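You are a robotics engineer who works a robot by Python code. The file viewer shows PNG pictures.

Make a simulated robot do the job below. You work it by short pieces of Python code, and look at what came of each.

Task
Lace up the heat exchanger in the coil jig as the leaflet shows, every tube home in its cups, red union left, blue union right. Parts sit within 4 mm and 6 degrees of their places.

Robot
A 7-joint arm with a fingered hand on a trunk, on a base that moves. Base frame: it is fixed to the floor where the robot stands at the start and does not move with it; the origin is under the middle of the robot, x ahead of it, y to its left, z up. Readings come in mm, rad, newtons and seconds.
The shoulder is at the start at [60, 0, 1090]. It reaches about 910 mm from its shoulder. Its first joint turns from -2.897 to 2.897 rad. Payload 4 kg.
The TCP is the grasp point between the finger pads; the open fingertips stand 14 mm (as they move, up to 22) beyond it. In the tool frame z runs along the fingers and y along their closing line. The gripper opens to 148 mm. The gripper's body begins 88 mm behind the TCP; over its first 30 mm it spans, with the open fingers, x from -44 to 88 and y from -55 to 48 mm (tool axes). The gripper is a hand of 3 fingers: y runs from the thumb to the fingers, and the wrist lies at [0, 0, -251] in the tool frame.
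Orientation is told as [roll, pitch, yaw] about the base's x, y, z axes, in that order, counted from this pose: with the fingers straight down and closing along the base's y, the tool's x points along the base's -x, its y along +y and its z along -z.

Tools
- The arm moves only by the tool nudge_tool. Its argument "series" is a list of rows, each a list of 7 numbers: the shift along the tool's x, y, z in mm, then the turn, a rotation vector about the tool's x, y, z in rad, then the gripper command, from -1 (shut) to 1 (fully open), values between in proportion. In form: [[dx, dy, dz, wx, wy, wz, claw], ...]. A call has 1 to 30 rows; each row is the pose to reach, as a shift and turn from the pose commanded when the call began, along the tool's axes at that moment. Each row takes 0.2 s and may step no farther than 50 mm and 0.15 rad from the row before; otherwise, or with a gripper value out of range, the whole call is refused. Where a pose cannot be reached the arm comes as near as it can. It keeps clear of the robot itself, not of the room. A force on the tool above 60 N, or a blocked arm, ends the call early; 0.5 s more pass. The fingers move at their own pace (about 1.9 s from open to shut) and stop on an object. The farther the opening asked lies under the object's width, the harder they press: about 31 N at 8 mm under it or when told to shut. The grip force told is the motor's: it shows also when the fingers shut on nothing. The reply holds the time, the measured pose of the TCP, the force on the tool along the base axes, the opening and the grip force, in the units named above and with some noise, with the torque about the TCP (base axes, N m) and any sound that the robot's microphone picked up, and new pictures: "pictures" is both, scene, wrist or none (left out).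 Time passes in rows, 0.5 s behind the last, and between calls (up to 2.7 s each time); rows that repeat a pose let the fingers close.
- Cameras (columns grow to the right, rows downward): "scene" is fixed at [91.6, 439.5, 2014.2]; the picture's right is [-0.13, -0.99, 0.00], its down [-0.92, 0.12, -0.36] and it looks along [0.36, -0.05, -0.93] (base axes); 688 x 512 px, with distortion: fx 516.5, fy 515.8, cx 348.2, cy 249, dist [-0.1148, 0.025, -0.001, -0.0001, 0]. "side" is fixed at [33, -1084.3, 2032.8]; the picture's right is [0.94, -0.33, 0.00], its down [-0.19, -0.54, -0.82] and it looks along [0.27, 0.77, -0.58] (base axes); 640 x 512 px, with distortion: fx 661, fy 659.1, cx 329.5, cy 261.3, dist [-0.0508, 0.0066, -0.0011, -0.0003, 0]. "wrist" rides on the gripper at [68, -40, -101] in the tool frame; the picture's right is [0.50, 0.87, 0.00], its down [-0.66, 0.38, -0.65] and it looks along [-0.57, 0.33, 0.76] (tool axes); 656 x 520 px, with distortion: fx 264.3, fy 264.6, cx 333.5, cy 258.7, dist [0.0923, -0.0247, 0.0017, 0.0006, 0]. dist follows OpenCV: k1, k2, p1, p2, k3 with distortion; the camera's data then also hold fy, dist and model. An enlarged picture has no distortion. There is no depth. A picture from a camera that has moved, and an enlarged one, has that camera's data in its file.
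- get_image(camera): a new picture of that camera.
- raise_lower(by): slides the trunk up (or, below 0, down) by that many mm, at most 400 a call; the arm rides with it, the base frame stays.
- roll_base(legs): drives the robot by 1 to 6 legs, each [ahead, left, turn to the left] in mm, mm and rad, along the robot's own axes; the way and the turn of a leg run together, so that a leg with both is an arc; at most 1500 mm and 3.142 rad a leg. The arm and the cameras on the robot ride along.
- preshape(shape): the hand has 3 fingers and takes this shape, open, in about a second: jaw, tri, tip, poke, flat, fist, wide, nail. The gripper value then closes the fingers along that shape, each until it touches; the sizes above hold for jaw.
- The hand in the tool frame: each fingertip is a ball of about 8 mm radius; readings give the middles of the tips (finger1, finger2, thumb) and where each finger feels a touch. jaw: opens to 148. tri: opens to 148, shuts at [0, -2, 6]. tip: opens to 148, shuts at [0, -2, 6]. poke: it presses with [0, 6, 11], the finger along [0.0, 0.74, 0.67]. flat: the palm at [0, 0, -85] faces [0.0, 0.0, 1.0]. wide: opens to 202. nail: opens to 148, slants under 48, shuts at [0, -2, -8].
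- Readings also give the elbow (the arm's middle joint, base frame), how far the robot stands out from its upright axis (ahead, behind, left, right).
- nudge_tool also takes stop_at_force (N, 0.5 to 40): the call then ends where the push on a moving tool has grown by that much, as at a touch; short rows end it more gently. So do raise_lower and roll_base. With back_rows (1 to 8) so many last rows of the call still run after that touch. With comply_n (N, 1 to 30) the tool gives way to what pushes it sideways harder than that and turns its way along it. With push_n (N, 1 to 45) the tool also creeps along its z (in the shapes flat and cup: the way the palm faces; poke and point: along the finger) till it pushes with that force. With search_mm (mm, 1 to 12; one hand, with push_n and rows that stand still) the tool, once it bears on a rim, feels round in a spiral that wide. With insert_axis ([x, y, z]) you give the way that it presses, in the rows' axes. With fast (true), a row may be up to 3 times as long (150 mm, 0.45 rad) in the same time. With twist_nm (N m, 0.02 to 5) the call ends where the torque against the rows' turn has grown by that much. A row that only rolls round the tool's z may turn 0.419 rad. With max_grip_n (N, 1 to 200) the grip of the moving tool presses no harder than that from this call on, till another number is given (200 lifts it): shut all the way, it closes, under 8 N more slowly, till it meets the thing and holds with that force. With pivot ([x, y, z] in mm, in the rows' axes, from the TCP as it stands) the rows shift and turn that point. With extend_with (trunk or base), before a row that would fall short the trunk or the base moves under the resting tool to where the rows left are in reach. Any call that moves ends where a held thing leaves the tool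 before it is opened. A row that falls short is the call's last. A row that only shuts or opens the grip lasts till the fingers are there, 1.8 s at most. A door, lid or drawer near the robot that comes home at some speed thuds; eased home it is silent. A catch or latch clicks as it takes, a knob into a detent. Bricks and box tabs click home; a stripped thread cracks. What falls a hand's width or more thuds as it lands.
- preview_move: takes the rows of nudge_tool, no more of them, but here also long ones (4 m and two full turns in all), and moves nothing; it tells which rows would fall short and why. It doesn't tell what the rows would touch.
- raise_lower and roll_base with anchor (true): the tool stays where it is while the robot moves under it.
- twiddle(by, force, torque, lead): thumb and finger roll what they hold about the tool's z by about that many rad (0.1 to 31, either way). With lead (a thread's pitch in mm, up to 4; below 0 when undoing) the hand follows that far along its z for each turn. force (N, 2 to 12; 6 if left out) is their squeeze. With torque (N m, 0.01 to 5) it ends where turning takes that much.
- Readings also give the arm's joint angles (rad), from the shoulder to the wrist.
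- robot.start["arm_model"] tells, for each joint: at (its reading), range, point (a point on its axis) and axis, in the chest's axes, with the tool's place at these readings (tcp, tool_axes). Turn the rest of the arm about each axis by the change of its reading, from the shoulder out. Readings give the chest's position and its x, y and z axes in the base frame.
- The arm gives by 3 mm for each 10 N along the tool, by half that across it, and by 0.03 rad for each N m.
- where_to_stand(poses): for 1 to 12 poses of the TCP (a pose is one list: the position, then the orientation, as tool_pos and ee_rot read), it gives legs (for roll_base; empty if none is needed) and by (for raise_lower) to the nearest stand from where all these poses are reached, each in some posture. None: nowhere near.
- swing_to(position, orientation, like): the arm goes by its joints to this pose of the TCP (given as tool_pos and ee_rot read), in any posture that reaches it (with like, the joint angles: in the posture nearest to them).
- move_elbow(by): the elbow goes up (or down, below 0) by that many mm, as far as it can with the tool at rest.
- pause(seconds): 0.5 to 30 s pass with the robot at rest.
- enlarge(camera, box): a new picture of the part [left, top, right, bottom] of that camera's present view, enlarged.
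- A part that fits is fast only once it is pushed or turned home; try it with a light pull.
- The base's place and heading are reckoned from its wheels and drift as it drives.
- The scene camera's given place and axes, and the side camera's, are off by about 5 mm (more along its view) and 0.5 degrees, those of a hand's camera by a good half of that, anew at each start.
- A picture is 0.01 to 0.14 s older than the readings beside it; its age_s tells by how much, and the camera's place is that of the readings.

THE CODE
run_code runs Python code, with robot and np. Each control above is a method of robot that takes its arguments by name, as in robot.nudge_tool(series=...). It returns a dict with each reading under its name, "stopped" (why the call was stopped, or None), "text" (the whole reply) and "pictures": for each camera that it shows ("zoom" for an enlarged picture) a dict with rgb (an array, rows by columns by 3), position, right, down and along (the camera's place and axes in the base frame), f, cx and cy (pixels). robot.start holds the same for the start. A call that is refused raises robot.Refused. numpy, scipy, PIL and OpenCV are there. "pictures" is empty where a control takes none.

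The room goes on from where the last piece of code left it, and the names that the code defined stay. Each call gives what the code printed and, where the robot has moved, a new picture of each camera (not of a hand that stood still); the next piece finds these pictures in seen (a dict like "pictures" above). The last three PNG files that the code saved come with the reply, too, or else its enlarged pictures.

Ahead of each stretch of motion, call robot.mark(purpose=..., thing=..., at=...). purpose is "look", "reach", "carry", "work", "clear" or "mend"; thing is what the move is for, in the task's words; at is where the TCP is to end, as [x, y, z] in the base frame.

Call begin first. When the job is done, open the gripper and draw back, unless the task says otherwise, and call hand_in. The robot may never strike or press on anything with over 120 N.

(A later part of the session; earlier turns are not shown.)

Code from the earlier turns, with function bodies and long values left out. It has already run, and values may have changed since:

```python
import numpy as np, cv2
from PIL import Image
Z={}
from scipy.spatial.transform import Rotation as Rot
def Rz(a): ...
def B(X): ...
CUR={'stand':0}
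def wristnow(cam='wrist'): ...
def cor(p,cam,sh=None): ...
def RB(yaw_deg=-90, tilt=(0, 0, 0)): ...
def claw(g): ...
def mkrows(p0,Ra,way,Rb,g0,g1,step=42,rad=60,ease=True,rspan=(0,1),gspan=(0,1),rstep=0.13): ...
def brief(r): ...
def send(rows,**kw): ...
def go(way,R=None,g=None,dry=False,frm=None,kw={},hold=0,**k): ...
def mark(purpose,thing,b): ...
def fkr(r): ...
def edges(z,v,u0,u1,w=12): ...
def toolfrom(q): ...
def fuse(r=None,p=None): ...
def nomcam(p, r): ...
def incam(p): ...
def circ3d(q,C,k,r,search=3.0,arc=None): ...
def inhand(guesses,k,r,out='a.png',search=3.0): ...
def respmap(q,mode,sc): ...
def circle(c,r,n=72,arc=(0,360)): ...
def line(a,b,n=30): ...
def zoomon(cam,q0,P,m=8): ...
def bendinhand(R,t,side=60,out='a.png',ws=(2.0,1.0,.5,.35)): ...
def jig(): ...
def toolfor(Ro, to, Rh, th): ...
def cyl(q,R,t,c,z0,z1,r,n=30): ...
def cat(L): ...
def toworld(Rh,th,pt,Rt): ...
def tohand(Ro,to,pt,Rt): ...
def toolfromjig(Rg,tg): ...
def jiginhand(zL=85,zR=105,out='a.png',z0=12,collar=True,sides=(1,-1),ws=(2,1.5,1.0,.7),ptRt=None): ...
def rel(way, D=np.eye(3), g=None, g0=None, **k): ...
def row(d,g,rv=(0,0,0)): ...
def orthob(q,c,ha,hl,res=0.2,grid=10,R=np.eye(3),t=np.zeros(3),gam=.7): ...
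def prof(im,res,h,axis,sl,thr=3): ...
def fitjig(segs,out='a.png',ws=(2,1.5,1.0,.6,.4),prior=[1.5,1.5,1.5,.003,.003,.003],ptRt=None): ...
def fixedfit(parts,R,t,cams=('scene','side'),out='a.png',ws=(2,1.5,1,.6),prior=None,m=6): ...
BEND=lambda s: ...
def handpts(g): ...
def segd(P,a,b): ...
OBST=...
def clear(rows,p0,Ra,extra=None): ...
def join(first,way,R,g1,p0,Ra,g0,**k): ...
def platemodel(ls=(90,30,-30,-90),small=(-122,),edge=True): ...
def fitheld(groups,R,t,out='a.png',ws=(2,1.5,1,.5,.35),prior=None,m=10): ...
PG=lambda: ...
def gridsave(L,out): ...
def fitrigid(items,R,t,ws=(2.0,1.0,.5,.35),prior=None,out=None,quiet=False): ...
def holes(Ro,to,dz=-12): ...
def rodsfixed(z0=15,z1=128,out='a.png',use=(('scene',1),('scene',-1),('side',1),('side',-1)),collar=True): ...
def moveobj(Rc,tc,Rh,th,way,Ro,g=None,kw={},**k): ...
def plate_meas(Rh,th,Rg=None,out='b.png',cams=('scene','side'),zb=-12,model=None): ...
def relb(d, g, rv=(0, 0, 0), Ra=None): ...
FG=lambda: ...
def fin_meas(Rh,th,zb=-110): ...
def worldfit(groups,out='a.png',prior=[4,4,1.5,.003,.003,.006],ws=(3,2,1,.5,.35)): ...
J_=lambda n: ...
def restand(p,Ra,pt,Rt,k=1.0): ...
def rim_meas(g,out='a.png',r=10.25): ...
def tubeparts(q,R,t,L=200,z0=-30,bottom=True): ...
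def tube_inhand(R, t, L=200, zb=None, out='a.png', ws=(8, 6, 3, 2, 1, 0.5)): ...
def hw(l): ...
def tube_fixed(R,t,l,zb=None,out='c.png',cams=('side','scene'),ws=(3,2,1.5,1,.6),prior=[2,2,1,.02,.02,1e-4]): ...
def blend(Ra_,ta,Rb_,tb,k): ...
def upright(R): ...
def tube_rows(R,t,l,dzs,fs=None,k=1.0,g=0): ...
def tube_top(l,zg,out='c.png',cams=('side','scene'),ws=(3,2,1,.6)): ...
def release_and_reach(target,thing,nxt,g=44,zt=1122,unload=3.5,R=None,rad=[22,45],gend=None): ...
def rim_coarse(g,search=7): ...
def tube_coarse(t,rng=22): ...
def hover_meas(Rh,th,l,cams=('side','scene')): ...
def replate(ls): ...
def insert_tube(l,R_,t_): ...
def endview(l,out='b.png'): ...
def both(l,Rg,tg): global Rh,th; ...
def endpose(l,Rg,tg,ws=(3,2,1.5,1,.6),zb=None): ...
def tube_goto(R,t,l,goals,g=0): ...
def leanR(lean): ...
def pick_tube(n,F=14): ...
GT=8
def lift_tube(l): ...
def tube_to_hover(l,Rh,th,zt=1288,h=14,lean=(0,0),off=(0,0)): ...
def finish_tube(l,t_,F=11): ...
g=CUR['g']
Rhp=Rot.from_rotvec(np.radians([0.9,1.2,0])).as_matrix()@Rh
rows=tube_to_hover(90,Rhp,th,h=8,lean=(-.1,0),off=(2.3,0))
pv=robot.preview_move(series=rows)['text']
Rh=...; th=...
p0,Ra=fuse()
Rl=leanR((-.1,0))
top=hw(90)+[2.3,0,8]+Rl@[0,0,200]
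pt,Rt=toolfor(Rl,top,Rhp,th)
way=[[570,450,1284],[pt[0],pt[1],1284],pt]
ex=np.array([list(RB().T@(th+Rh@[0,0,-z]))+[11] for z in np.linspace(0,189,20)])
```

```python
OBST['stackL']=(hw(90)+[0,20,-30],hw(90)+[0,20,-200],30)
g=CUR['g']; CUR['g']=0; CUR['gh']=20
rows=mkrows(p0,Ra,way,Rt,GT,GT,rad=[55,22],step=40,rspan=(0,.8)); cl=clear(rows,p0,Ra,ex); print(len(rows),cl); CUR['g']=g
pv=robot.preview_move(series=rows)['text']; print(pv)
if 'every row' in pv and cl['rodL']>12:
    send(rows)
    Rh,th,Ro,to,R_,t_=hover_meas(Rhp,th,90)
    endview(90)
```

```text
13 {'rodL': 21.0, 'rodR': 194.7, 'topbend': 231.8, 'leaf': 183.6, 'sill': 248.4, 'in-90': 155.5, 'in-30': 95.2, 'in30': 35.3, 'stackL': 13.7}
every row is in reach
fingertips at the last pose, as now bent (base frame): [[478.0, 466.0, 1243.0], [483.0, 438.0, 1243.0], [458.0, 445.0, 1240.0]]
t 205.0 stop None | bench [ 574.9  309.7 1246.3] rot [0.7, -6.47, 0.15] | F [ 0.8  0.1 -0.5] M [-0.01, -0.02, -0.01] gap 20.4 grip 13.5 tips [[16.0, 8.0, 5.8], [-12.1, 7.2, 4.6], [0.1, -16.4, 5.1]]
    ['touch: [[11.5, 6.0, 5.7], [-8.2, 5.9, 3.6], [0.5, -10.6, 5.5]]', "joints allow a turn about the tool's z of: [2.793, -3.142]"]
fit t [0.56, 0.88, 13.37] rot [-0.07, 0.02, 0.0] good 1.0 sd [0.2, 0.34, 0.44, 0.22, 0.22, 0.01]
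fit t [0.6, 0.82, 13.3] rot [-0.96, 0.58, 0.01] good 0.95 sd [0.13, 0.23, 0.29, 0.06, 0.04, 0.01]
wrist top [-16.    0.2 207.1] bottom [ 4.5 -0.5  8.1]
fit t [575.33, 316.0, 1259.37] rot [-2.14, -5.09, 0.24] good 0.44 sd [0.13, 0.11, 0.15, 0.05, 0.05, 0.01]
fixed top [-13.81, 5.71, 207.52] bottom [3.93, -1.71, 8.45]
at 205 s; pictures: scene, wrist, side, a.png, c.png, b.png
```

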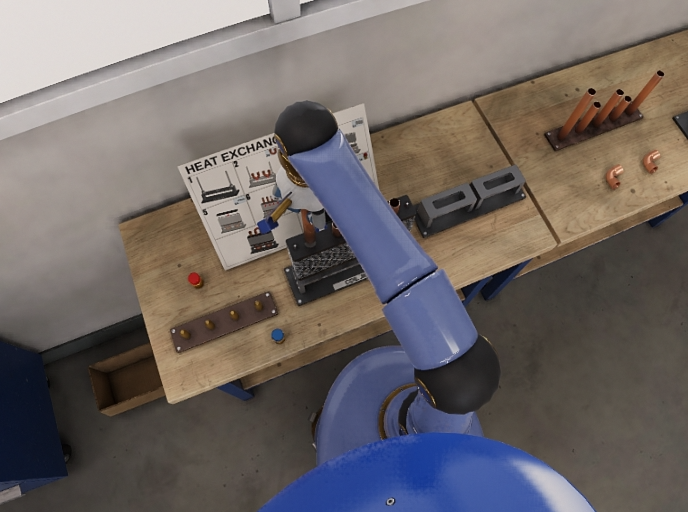

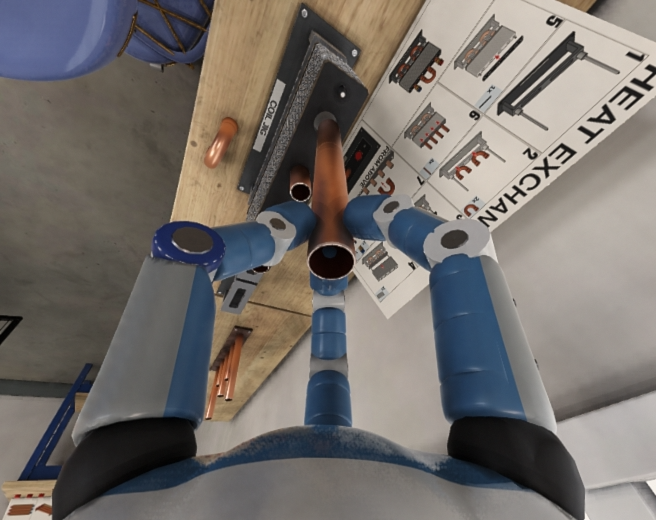

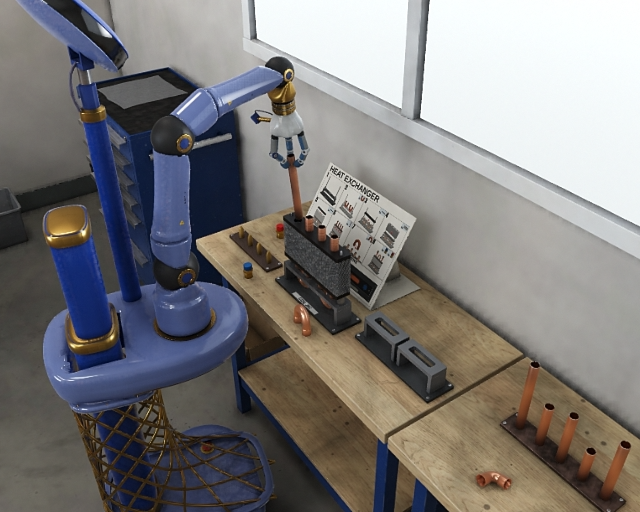

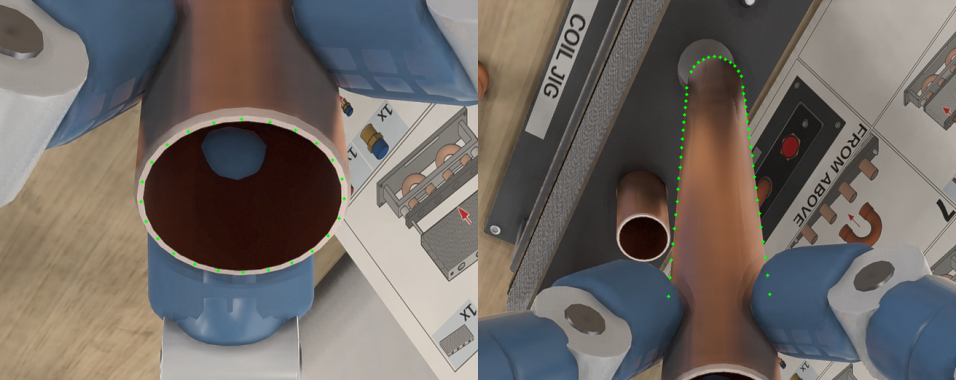

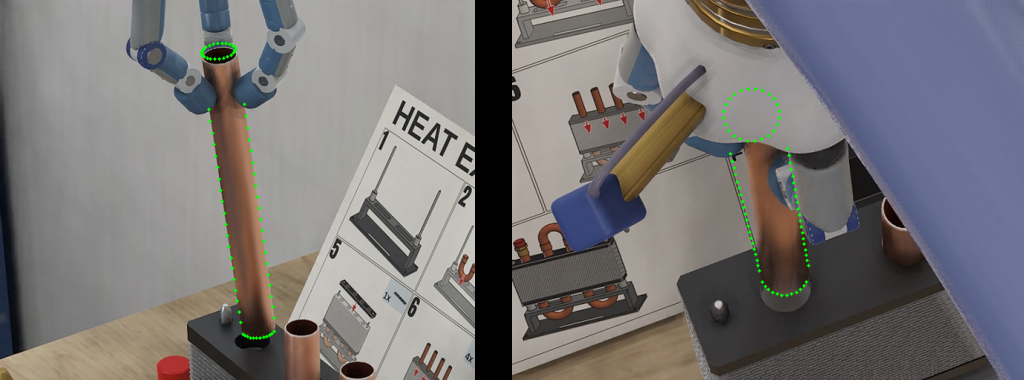

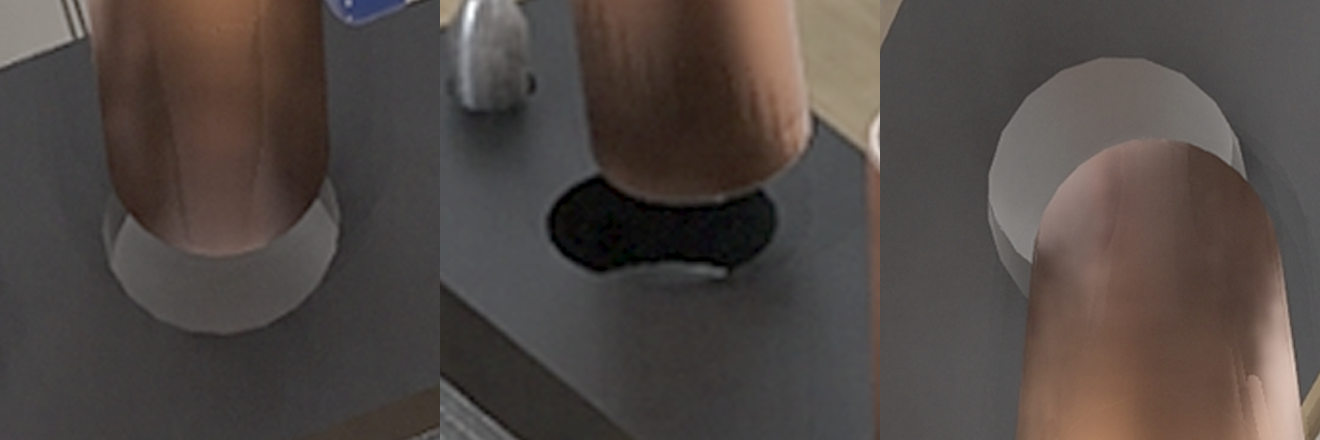

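```python
R_,t_=tube_fixed(Ro,to+[0.2,-.6,.8],90,ws=(1.5,1,.6),prior=[.5,.5,.5,.01,.01,1e-4])
```

```text
fit t [572.24, 309.65, 1259.52] rot [-0.31, -5.98, 0.14] good 0.49 sd [0.12, 0.12, 0.11, 0.04, 0.05, 0.01]
fixed top [-16.9, -0.65, 207.67] bottom [3.92, -1.71, 8.76]
at 205 s; pictures: c.png
```

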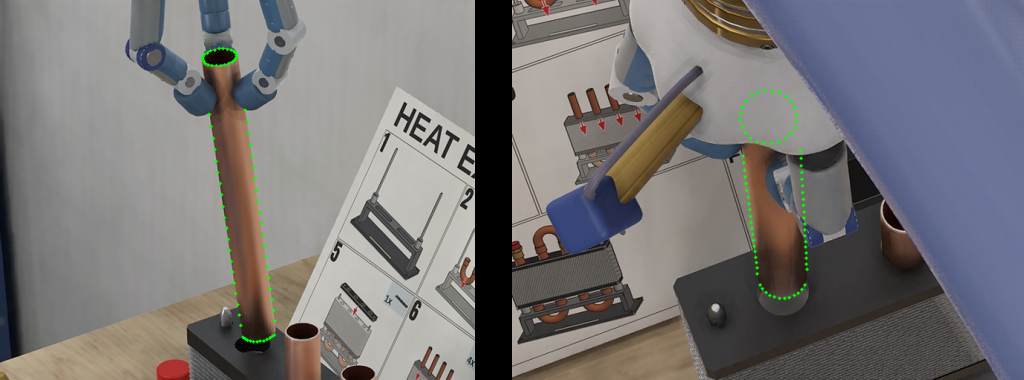

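```python
def both(l,Rg,tg):
    global Rh,th
    pt,Rt=fuse(); Rg2,tg2=tohand(Rg,tg,pt,Rt)
    Rh,th=tube_inhand(Rg2,th,ws=(3,2,1.5,1,.7,.5))
    Ro,to=toworld(Rh,th,pt,Rt); print('wrist top',to-hw(l),'bottom',to+Ro@[0,0,-200]-hw(l))
    R_,t_=tube_fixed(Ro,to+[0,-.4,.7],l,ws=(2,1.5,1,.6),prior=[.6,.6,.6,.01,.01,1e-4]); endview(l)
    return R_,t_
ln=(R_[0,2],R_[1,2])
send(tube_goto(R_,t_,90,[([3.4,-1,5],ln),([3.0,-.5,2.6],ln),([2.9,-.4,1.9],ln)],g=GT),stop_at_force=3.5)
R_,t_=both(90,R_,t_+[-1,1.3,-6.8])
```

```text
t 205.8 stop None | bench [ 572.9  310.1 1239.8] rot [0.7, -6.47, 0.15] | F [-0.5 -0.9 -1.5] M [0.0, 0.04, -0.04] gap 19.8 grip 14.1 tips [[16.0, 8.0, 5.8], [-13.4, 6.8, 4.8], [0.0, -14.8, 4.5]]
    ['touch: [[10.7, 5.8, 4.5], [-7.6, 6.5, 4.3], [1.0, -10.2, 5.0]]', "joints allow a turn about the tool's z of: [2.793, -3.142]"]
fit t [0.97, 0.21, 13.1] rot [-0.16, 0.94, 0.06] good 0.86 sd [0.14, 0.23, 0.29, 0.06, 0.04, 0.01]
wrist top [-17.1   0.2 201.1] bottom [2.2 2.1 2. ]
fit t [572.13, 309.84, 1253.24] rot [0.53, -5.55, 0.2] good 0.55 sd [0.11, 0.11, 0.11, 0.04, 0.04, 0.01]
fixed top [-17.02, -0.46, 201.39] bottom [2.32, 1.43, 2.33]
at 206 s; pictures: scene, wrist, side, a.png, c.png, b.png
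```

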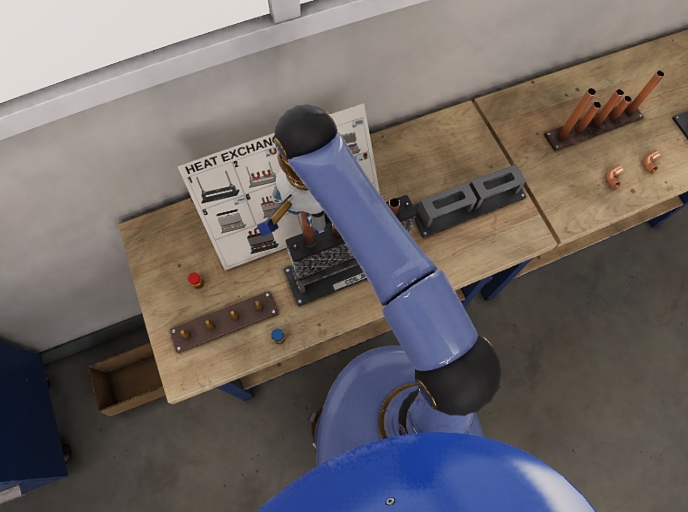

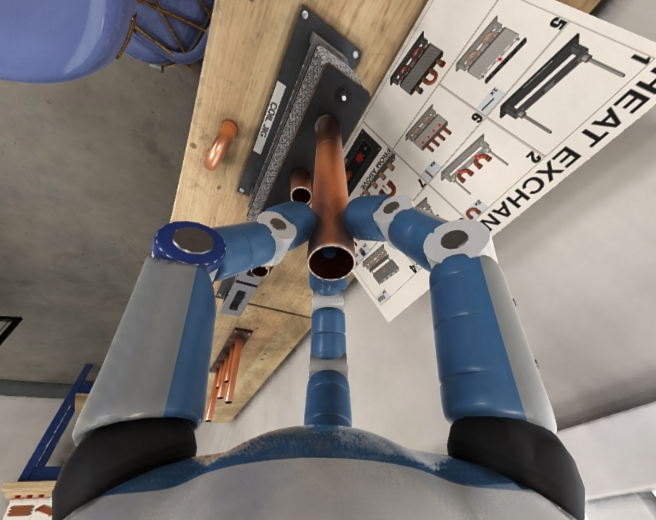

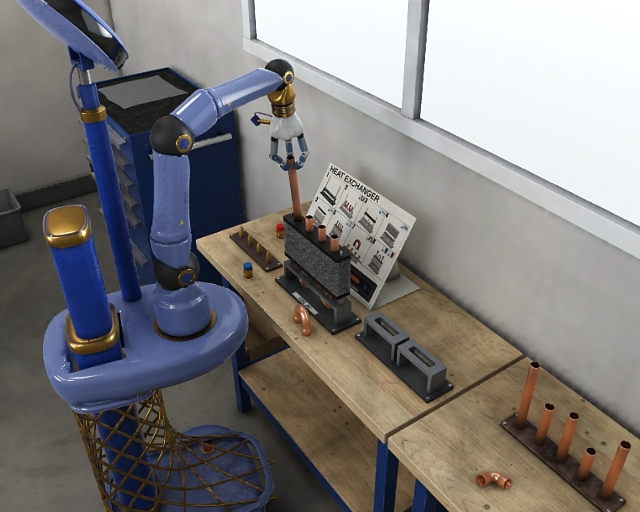

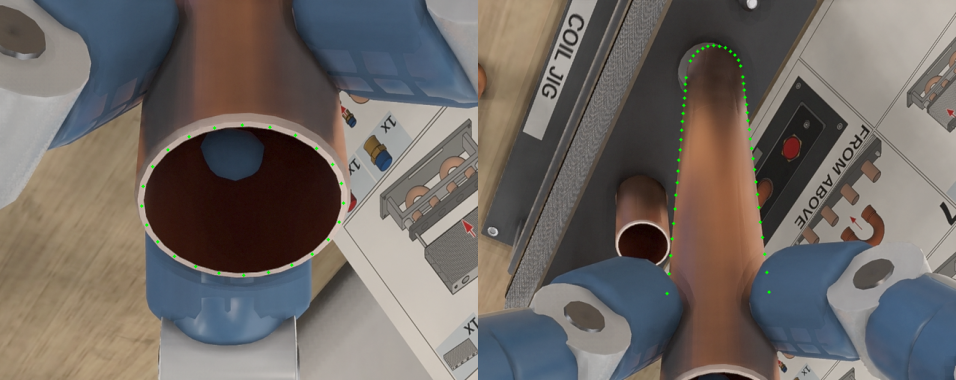

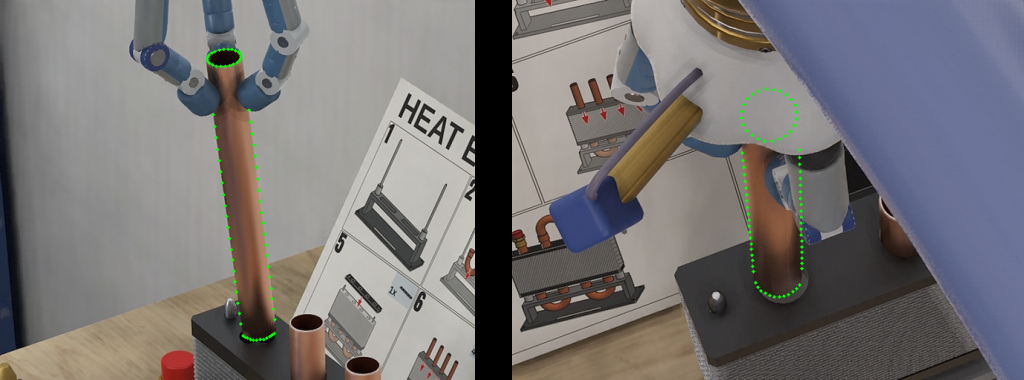

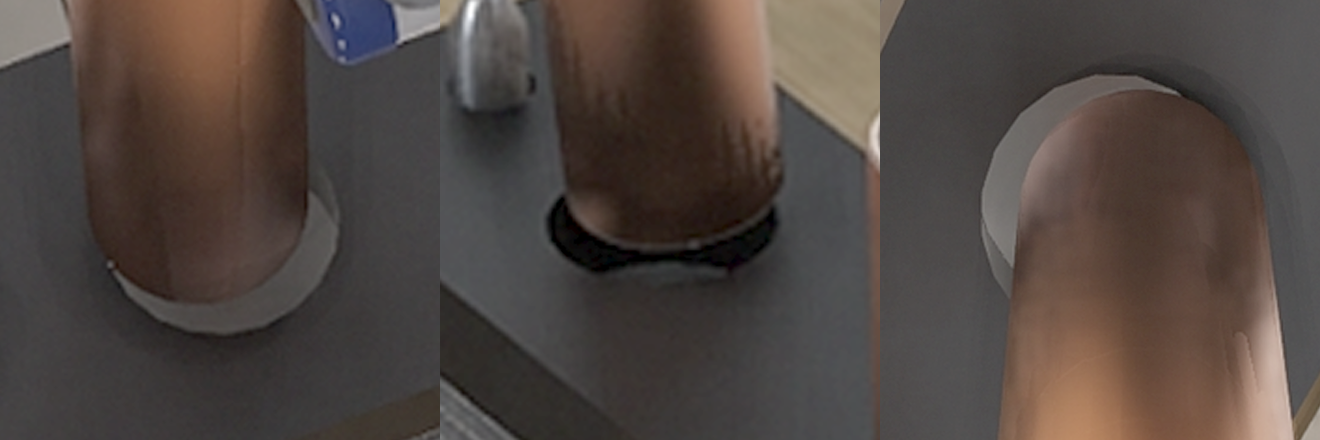

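```python
ln=(R_[0,2],R_[1,2]); print(ln)
rows=tube_goto(R_,t_,90,[([2.3,.2,1.7],ln),([2.2,-.3,1.2],ln),([1.8,-.3,.5],ln),([.8,-.3,0],ln),([-.3,-.3,-.6],ln),([-1.2,-.3,-1.5],ln),([-1.5,-.3,-4.4],ln)],g=GT)
r=send(rows,stop_at_force=3.5)
R_,t_=both(90,R_,t_+[-3,-1.7,-5.5])
```

```text
(np.float64(-0.09666486240559254), np.float64(-0.00944538198052132))
t 207.6 stop None | bench [ 567.9  309.6 1234.3] rot [0.7, -6.47, 0.15] | F [ 1.  -0.2 -1.5] M [-0.04, 0.0, 0.02] gap 20.7 grip 13.6 tips [[14.8, 8.5, 4.4], [-14.3, 7.2, 5.1], [0.0, -14.8, 4.5]]
    ['touch: [[8.9, 7.2, 5.4], [-9.3, 5.5, 4.8], [1.1, -10.3, 5.1]]', "joints allow a turn about the tool's z of: [2.793, -3.142]"]
fit t [1.07, -0.36, 13.32] rot [0.03, 0.34, 0.02] good 0.77 sd [0.15, 0.24, 0.31, 0.06, 0.04, 0.01]
wrist top [-20.7  -1.9 194.6] bottom [ 0.6  0.6 -4.3]
fit t [567.49, 307.98, 1246.82] rot [0.81, -6.32, 0.2] good 0.42 sd [0.12, 0.12, 0.13, 0.05, 0.06, 0.01]
fixed top [-21.65, -2.31, 194.97] bottom [0.34, 0.53, -3.79]
at 208 s; pictures: scene, wrist, side, a.png, c.png, b.png
```

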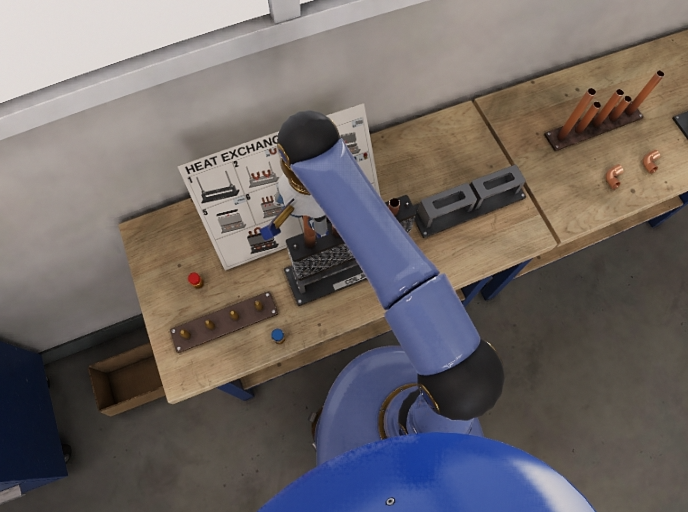

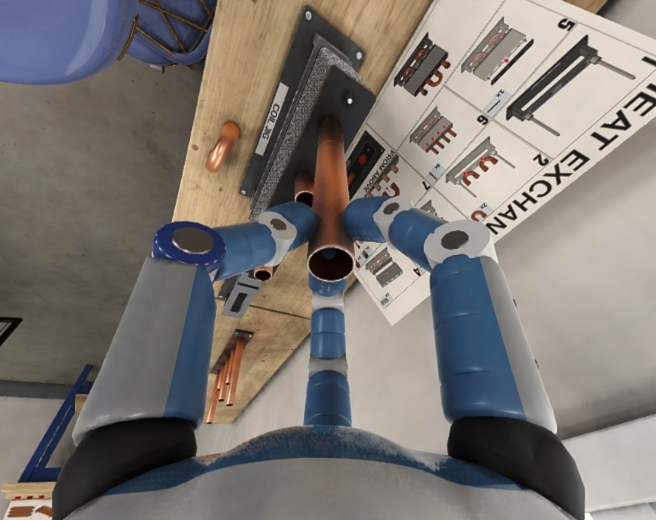

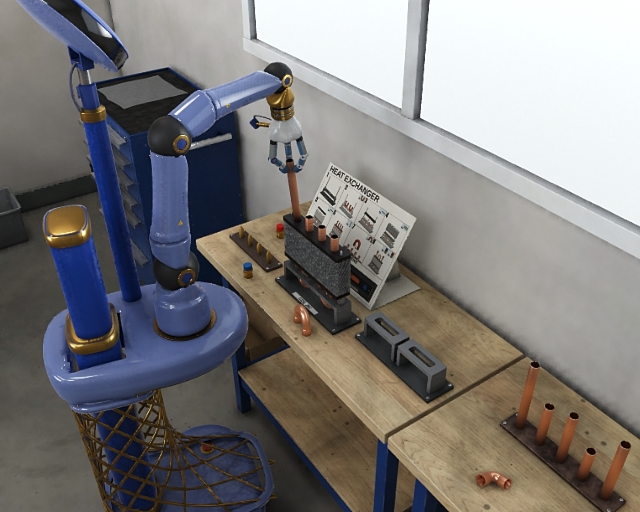

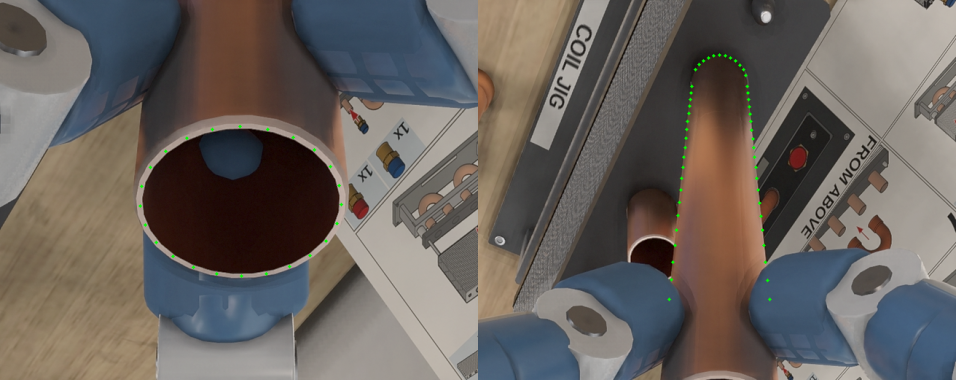

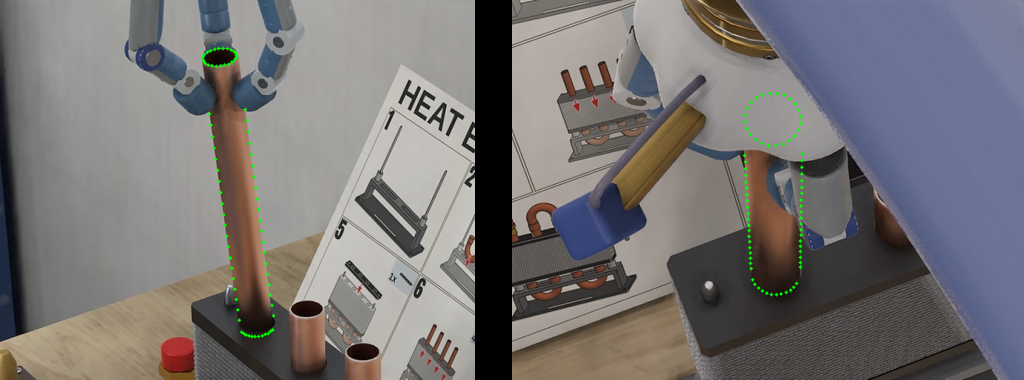

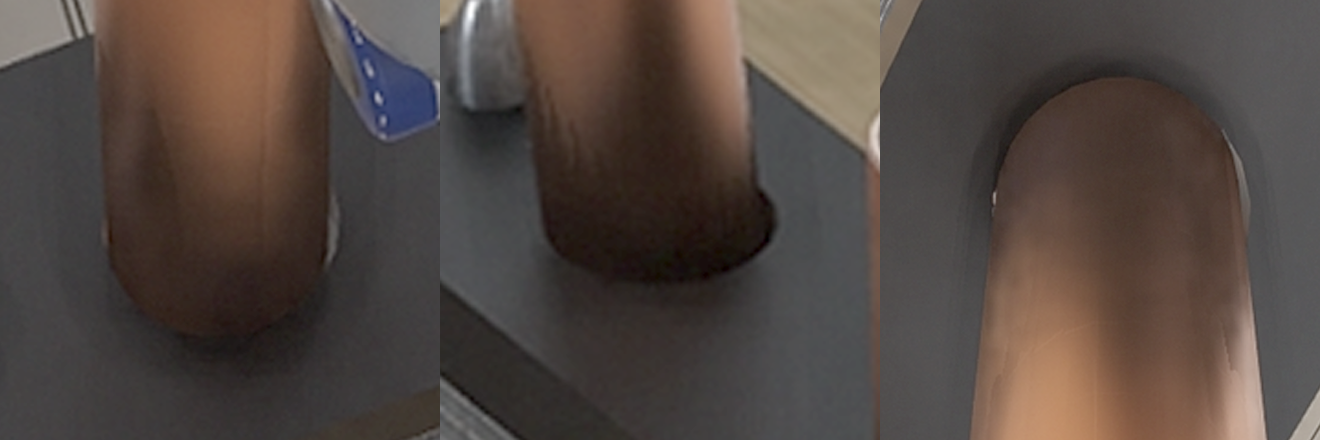

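```python
ln=np.array([R_[0,2],R_[1,2]])
goals=[([.1,.3,-4.8],ln*.8),([0,.1,-6],ln*.55),([0,0,-7.5],ln*.3),([0,0,-9.5],ln*.1),([0,0,-12.5],ln*0)]+[([0,0,-z],(0,0)) for z in np.arange(17,70,5.)]
p0=fuse()[0]
r=send(tube_goto(R_,t_,90,goals,g=GT),stop_at_force=5)
ztop=(t_-hw(90))[2]-(p0[2]-fuse()[0][2]); print(ztop)
R_,t_=tube_fixed(np.eye(3),hw(90)+[0,0,ztop],90,zb=min(196,ztop-5),ws=(2,1.5,1,.6),prior=[1,1,1,.004,.004,1e-4])
th=rim_meas(rim_coarse(th,4)); print(fuse()[0]+th-hw(90))
```

```text
t 211.3 stop None | bench [ 587.6  311.1 1170.8] rot [0.12, -0.4, 0.19] | F [-0.5  0.  -1. ] M [-0.01, 0.01, 0.01] gap 21.0 grip 14.3 tips [[14.3, 9.3, 4.5], [-14.7, 8.0, 5.1], [-0.2, -14.4, 3.8]]
    ['touch: [[9.7, 7.4, 5.0], [-7.8, 6.9, 5.1], [1.3, -10.5, 3.7]]', "joints allow a turn about the tool's z of: [2.793, -3.142]"]
132.63047998653383
fit t [589.98, 310.66, 1184.21] rot [0.13, 0.28, 0.0] good 0.52 sd [0.14, 0.12, 0.17, 0.09, 0.11, 0.01]
fixed top [0.83, 0.36, 132.36] bottom [-0.13, 0.82, -67.64]
fit t [1.9, -0.78, 12.82] rot [-0.02, 0.05, 0.0] good 1.0 sd [0.19, 0.32, 0.41, 0.22, 0.22, 0.01]
[  1.2   0.1 131.7]
at 211 s; pictures: scene, wrist, side, c.png, a.png
```

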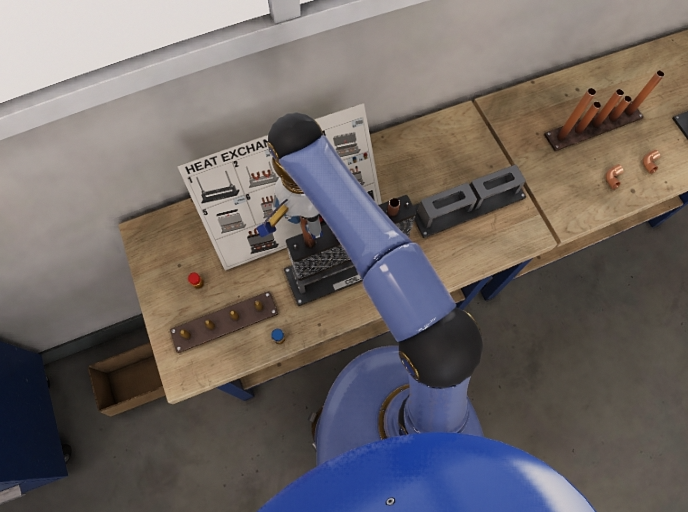

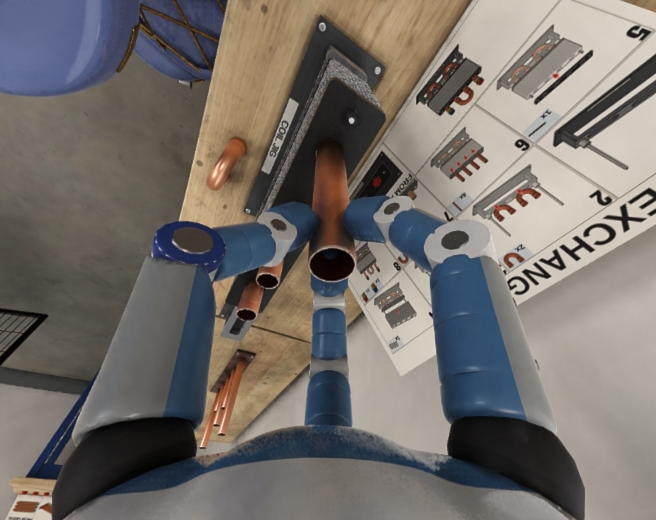

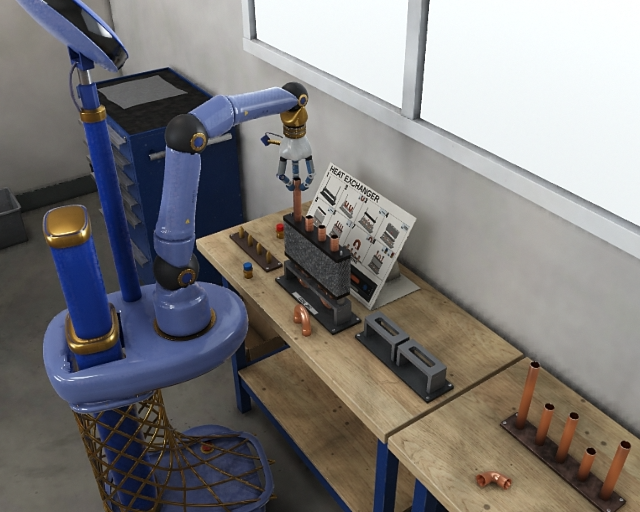

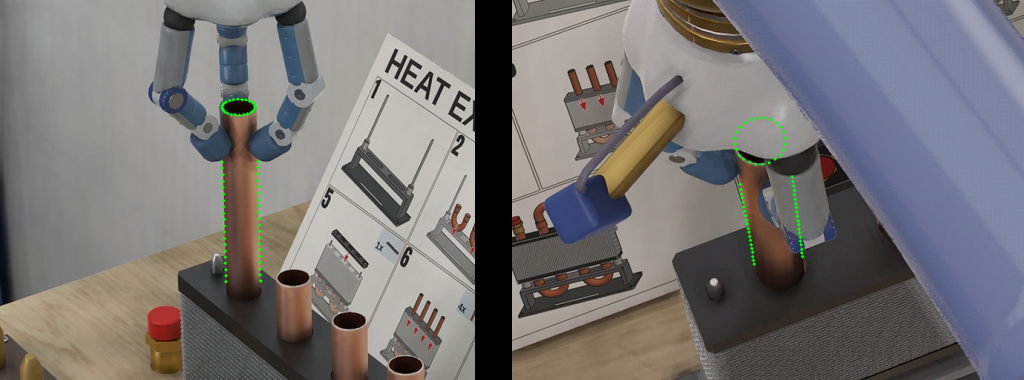

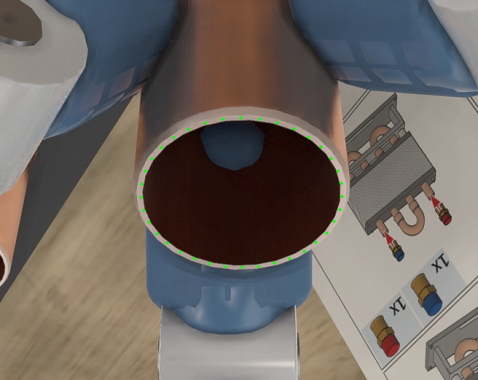

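```python
print(finish_tube(90,t_,F=8))
print(rim_meas(rim_coarse(th,5)))
```

```text
t 216.3 stop stopped in row 21: the force on the tool changed by as much as was asked; the commanded pose now lies on the row's line, as far along as the tool got | bench [ 587.6  311.3 1078.2] rot [0.12, -0.4, 0.19] | F [-0.3  0.3  1.1] M [-0.02, -0.01, -0.02] gap 20.5 grip 13.5 tips [[14.3, 9.3, 4.5], [-14.7, 8.0, 5.1], [0.8, -13.6, 3.7]]
    ['touch: [[9.6, 7.7, 4.7], [-9.2, 7.3, 4.8], [1.6, -9.1, 4.5]]', "joints allow a turn about the tool's z of: [2.793, -3.316]", "stopped in row 21: the force on the tool changed by as much as was asked; the commanded pose now lies on the row's line, as far along as the tool got"]
fit t [590.13, 311.15, 1090.87] rot [0.01, -0.0, -0.0] good 0.46 sd [0.19, 0.17, 0.2, 0.11, 0.11, 0.01]
top 90 [0.98, 0.85, 39.02]
True
fit t [2.33, -1.02, 13.13] rot [-0.0, 0.04, -0.0] good 0.99 sd [0.2, 0.33, 0.41, 0.22, 0.22, 0.01]
[ 2.3 -1.  13.1]
at 216 s; pictures: scene, wrist, side, b.png, a.png
```

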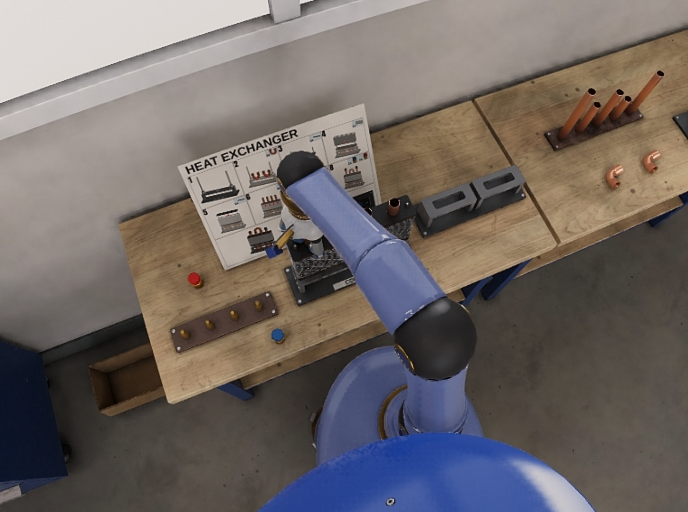

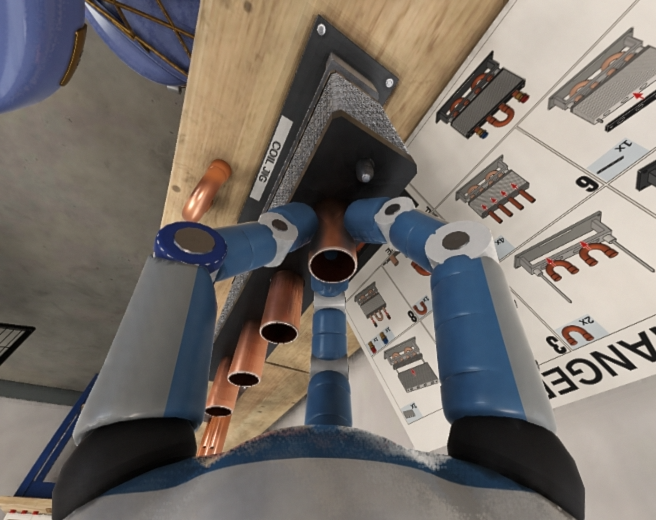

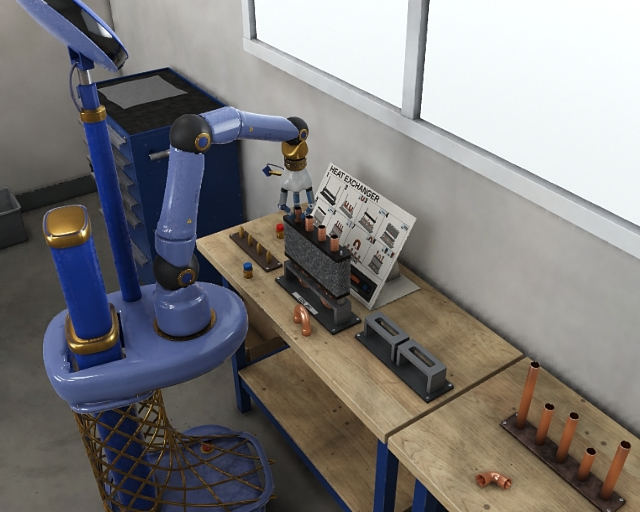

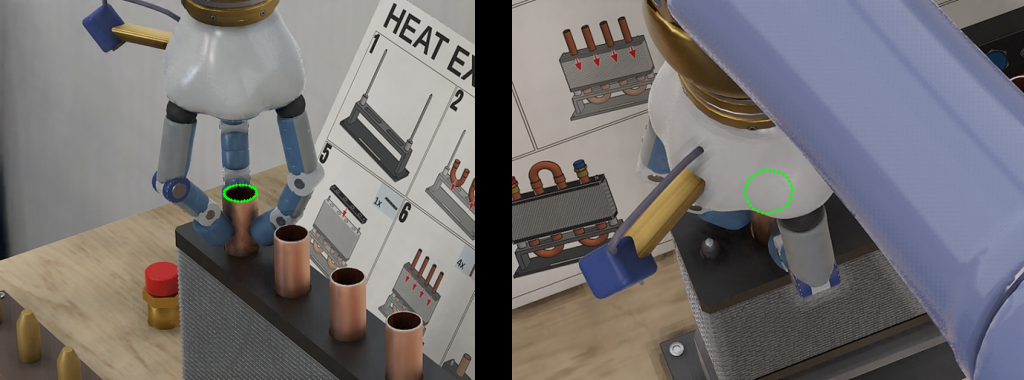

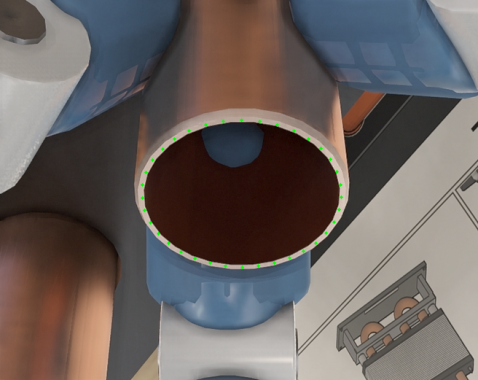

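```python
import linecache
ks=[k for k in linecache.cache if k.startswith('code')]
ks.sort(key=lambda k:int(k[4:]) if k[4:].isdigit() else 0)
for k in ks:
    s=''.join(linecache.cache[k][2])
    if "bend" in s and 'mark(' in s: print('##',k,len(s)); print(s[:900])
```

```text
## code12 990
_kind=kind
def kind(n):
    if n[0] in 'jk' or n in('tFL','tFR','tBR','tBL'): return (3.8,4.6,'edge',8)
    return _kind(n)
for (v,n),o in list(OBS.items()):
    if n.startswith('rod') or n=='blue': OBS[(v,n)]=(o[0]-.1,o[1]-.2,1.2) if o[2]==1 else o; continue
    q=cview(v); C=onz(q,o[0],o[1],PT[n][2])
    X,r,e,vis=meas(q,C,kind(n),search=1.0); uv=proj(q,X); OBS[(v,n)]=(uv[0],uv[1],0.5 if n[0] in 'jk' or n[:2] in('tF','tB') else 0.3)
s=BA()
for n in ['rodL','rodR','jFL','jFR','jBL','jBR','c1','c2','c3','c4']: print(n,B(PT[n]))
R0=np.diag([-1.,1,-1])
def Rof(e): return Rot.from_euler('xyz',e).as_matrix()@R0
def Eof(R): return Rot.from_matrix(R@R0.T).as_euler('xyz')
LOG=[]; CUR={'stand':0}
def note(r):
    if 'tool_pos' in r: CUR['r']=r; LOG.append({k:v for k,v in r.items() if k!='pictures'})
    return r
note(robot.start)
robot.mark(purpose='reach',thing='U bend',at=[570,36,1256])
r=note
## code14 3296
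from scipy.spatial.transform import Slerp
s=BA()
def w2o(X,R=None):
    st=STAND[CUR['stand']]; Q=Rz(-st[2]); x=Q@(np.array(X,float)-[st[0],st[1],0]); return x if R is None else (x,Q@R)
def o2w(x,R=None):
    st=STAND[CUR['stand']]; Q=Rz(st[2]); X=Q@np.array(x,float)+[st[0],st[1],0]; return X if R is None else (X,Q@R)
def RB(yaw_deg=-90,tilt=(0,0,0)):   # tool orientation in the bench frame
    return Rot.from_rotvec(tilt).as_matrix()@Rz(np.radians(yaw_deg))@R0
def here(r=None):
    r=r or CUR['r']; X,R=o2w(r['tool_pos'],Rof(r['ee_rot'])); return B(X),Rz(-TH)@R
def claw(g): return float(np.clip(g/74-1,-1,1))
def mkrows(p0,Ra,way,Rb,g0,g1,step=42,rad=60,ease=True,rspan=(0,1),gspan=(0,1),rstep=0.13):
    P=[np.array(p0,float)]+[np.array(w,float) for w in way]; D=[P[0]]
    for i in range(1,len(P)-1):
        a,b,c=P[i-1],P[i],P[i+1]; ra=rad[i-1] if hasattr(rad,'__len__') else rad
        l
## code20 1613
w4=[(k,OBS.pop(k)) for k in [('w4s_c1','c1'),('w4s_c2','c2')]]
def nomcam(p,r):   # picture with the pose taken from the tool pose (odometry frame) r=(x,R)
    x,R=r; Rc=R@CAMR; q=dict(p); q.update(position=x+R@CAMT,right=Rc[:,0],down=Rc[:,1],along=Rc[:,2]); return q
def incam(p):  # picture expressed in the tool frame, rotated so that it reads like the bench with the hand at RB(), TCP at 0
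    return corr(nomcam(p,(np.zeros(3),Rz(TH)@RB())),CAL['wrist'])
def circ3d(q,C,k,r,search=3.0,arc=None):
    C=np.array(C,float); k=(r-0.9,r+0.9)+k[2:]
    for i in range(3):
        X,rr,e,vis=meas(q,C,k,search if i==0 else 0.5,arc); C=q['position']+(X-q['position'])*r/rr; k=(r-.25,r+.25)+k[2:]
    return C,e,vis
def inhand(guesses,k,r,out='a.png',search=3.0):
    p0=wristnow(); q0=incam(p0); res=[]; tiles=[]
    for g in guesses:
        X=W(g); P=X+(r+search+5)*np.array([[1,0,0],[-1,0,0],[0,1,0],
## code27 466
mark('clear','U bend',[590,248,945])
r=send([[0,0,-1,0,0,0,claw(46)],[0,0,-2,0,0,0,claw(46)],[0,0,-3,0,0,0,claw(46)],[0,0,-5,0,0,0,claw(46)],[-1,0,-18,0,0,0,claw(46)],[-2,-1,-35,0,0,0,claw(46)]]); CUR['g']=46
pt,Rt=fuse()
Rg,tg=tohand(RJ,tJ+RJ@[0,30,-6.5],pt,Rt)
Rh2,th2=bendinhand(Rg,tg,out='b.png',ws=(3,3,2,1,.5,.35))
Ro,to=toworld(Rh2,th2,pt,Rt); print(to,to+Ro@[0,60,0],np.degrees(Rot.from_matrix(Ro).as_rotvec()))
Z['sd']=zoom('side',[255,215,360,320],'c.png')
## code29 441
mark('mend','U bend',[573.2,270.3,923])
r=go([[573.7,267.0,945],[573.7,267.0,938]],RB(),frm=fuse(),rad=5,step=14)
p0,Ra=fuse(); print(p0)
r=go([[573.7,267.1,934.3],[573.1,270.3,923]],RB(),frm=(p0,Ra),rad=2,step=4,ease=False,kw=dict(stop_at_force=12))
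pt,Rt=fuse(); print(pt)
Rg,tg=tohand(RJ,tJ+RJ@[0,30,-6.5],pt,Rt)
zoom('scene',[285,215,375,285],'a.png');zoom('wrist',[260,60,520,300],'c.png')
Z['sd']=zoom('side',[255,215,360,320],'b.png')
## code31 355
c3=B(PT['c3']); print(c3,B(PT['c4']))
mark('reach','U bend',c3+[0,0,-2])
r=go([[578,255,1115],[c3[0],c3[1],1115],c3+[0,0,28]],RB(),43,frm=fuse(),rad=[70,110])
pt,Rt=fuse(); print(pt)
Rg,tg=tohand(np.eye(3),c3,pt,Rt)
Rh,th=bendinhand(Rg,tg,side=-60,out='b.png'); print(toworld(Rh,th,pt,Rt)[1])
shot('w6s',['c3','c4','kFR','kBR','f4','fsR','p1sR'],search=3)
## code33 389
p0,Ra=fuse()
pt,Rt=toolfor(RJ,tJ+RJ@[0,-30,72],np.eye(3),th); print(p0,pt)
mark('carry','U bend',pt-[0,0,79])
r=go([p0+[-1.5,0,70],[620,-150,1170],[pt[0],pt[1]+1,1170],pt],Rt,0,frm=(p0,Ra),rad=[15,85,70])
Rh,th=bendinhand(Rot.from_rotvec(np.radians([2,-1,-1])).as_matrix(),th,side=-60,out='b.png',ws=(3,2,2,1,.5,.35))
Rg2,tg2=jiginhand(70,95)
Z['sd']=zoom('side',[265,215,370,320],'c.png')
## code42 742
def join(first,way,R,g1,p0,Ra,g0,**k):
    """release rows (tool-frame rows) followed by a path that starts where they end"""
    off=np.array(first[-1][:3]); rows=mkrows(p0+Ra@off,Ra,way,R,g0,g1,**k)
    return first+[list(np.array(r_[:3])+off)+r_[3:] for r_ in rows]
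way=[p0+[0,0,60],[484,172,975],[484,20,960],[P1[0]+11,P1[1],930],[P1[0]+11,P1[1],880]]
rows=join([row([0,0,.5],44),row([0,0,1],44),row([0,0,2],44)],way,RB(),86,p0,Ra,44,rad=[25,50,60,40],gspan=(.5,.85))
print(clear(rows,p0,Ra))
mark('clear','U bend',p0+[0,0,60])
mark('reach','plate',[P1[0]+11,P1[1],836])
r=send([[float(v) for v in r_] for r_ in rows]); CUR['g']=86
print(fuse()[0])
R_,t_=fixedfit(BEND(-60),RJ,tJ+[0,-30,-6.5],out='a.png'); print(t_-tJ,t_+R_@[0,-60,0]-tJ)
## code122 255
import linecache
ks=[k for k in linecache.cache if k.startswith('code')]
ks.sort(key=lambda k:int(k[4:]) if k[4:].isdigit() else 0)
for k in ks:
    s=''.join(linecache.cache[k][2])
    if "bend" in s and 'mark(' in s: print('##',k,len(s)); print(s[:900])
at 216 s; pictures: none, as the robot has not moved
```

```python
ims=[]
P=np.array([[a,l,z] for a in (470,505) for l in (95,195) for z in (815,882)],float)
for cam in ('side','wrist'):
    q0=cor(wristnow(cam),cam); z=zoomon(cam,q0,P,3); Z['tb_'+cam]=z; ims.append(z['rgb'])
Image.fromarray(ims[0]).save('a.png'); Image.fromarray(ims[1]).save('b.png'); Image.fromarray(Z['sc8']['rgb']).save('c.png')
```

```text
at 216 s; pictures: a.png, b.png, c.png
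```

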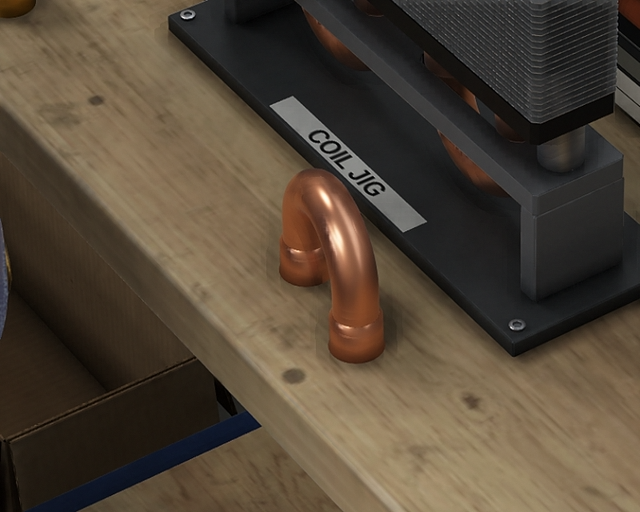

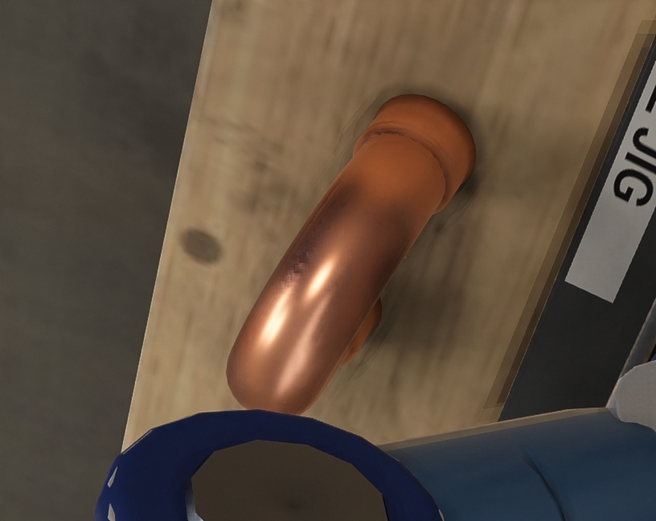

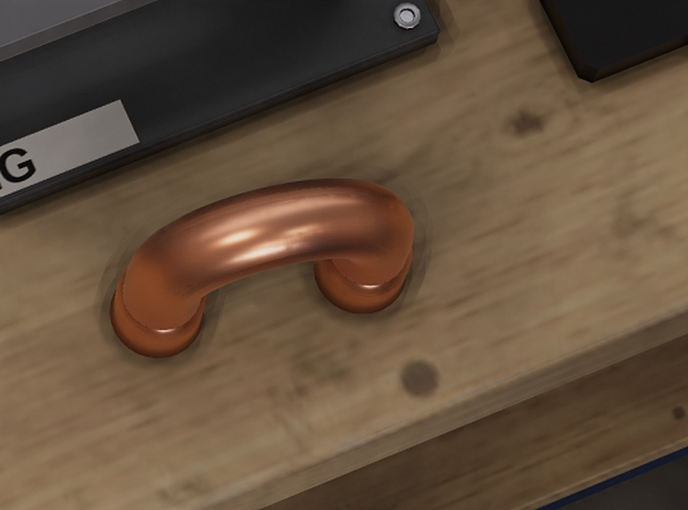

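```python
UB=dict(z0=22,r=11,rc=13.5,hc=18)
def torus(q,R,t,phi=(-88,88),n=60,minsin=.35):
    cam=R.T@(B(q['position'])-t); ph=np.radians(np.linspace(*phi,n)); c=np.stack([0*ph,30*np.sin(ph),UB['z0']+30*np.cos(ph)],1); Tn=np.stack([0*ph,np.cos(ph),-np.sin(ph)],1)
    v=cam-c; vp=v-(v*Tn).sum(1)[:,None]*Tn; D=np.linalg.norm(vp,axis=1); u=vp/D[:,None]; w=np.cross(Tn,u); ok=D/np.linalg.norm(v,axis=1)>minsin; out=[]
    for s in (1,-1):
        k=(UB['r']/D)[:,None]; out.append(((c+UB['r']*(u*k+s*w*np.sqrt(1-k*k)))[ok],Tn[ok]))
    return out
def cupparts(q,R,t,y):
    cam=R.T@(B(q['position'])-t); a0=np.degrees(np.arctan2(cam[1]-y,cam[0]))
    return cyl(q,R,t,[0,y],1,UB['hc']-2,UB['rc'],12)+[circle([0,y,0.2],UB['rc'],30,(a0-80,a0+80))]
def hidden(P,cam):   # points hidden by the bend's own body
    ph=np.radians(np.linspace(-90,90,40)); C=np.stack([0*ph,30*np.sin(ph),UB['z0']+30*np.cos(ph)],1); rr=np.full(40,UB['r'])
    d=cam-P; d/=np.linalg.norm(d,axis=1)[:,None]; V=C[None]-P[:,None]; s=(V*d[:,None]).sum(2); dist=np.linalg.norm(V-s[...,None]*d[:,None],axis=2)
    return ((dist<rr-.35)&(s>3)).any(1)
def ubend(q,R,t,ys=(30,-30),phi=(-88,88)):
    cam=R.T@(B(q['position'])-t); L=torus(q,R,t,phi)
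    for y in ys: L+=cupparts(q,R,t,y)
    out=[]
    for M,Tn in L:
        k=~hidden(M,cam)
        if k.sum()>3: out.append((M[k],Tn[k]))
    return out
qs=[cor(Z['tb_side'],'side'),cor(Z['sc8'],'scene'),cor(Z['tb_wrist'],'wrist')]
Rb,tb=Rz(np.radians(-9)),np.array([488.5,144.5,817.7])
def fitq(qs,parts,R,t,ws,prior,out=None,quiet=True):
    for i,w in enumerate(ws):
        items=[(q,l[0],l[1],l[2] if len(l)>2 else 'edge') for q in qs for l in parts(q,R,t)]
        R,t=fitrigid(items,R,t,ws=(w,),prior=prior,out=out if i==len(ws)-1 else None,quiet=quiet or i<len(ws)-1)
    return R,t
for z0 in (20,22,24,26,28):
    UB['z0']=z0; print(z0,end=' '); R_,t_=fitq(qs[:2],ubend,Rb,tb,(3,2,1,.6),[3,3,1,.003,.003,.1],quiet=False,out='a.png')
```

```text
20 fit t [490.56, 144.55, 817.01] rot [-0.15, 0.79, -9.73] good 0.27 sd [0.07, 0.06, 0.14, 0.14, 0.11, 0.11]
22 fit t [490.54, 144.54, 817.14] rot [-0.14, 0.15, -9.52] good 0.28 sd [0.07, 0.06, 0.15, 0.14, 0.11, 0.11]
24 fit t [490.69, 144.82, 816.94] rot [-0.36, -0.42, -9.99] good 0.32 sd [0.06, 0.06, 0.13, 0.14, 0.11, 0.1]
26 fit t [490.11, 144.35, 817.32] rot [0.21, 1.75, -9.65] good 0.4 sd [0.07, 0.06, 0.15, 0.14, 0.09, 0.1]
28 fit t [490.12, 144.36, 817.46] rot [0.11, 1.0, -9.7] good 0.44 sd [0.07, 0.06, 0.14, 0.13, 0.08, 0.1]
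at 216 s; pictures: a.png
```

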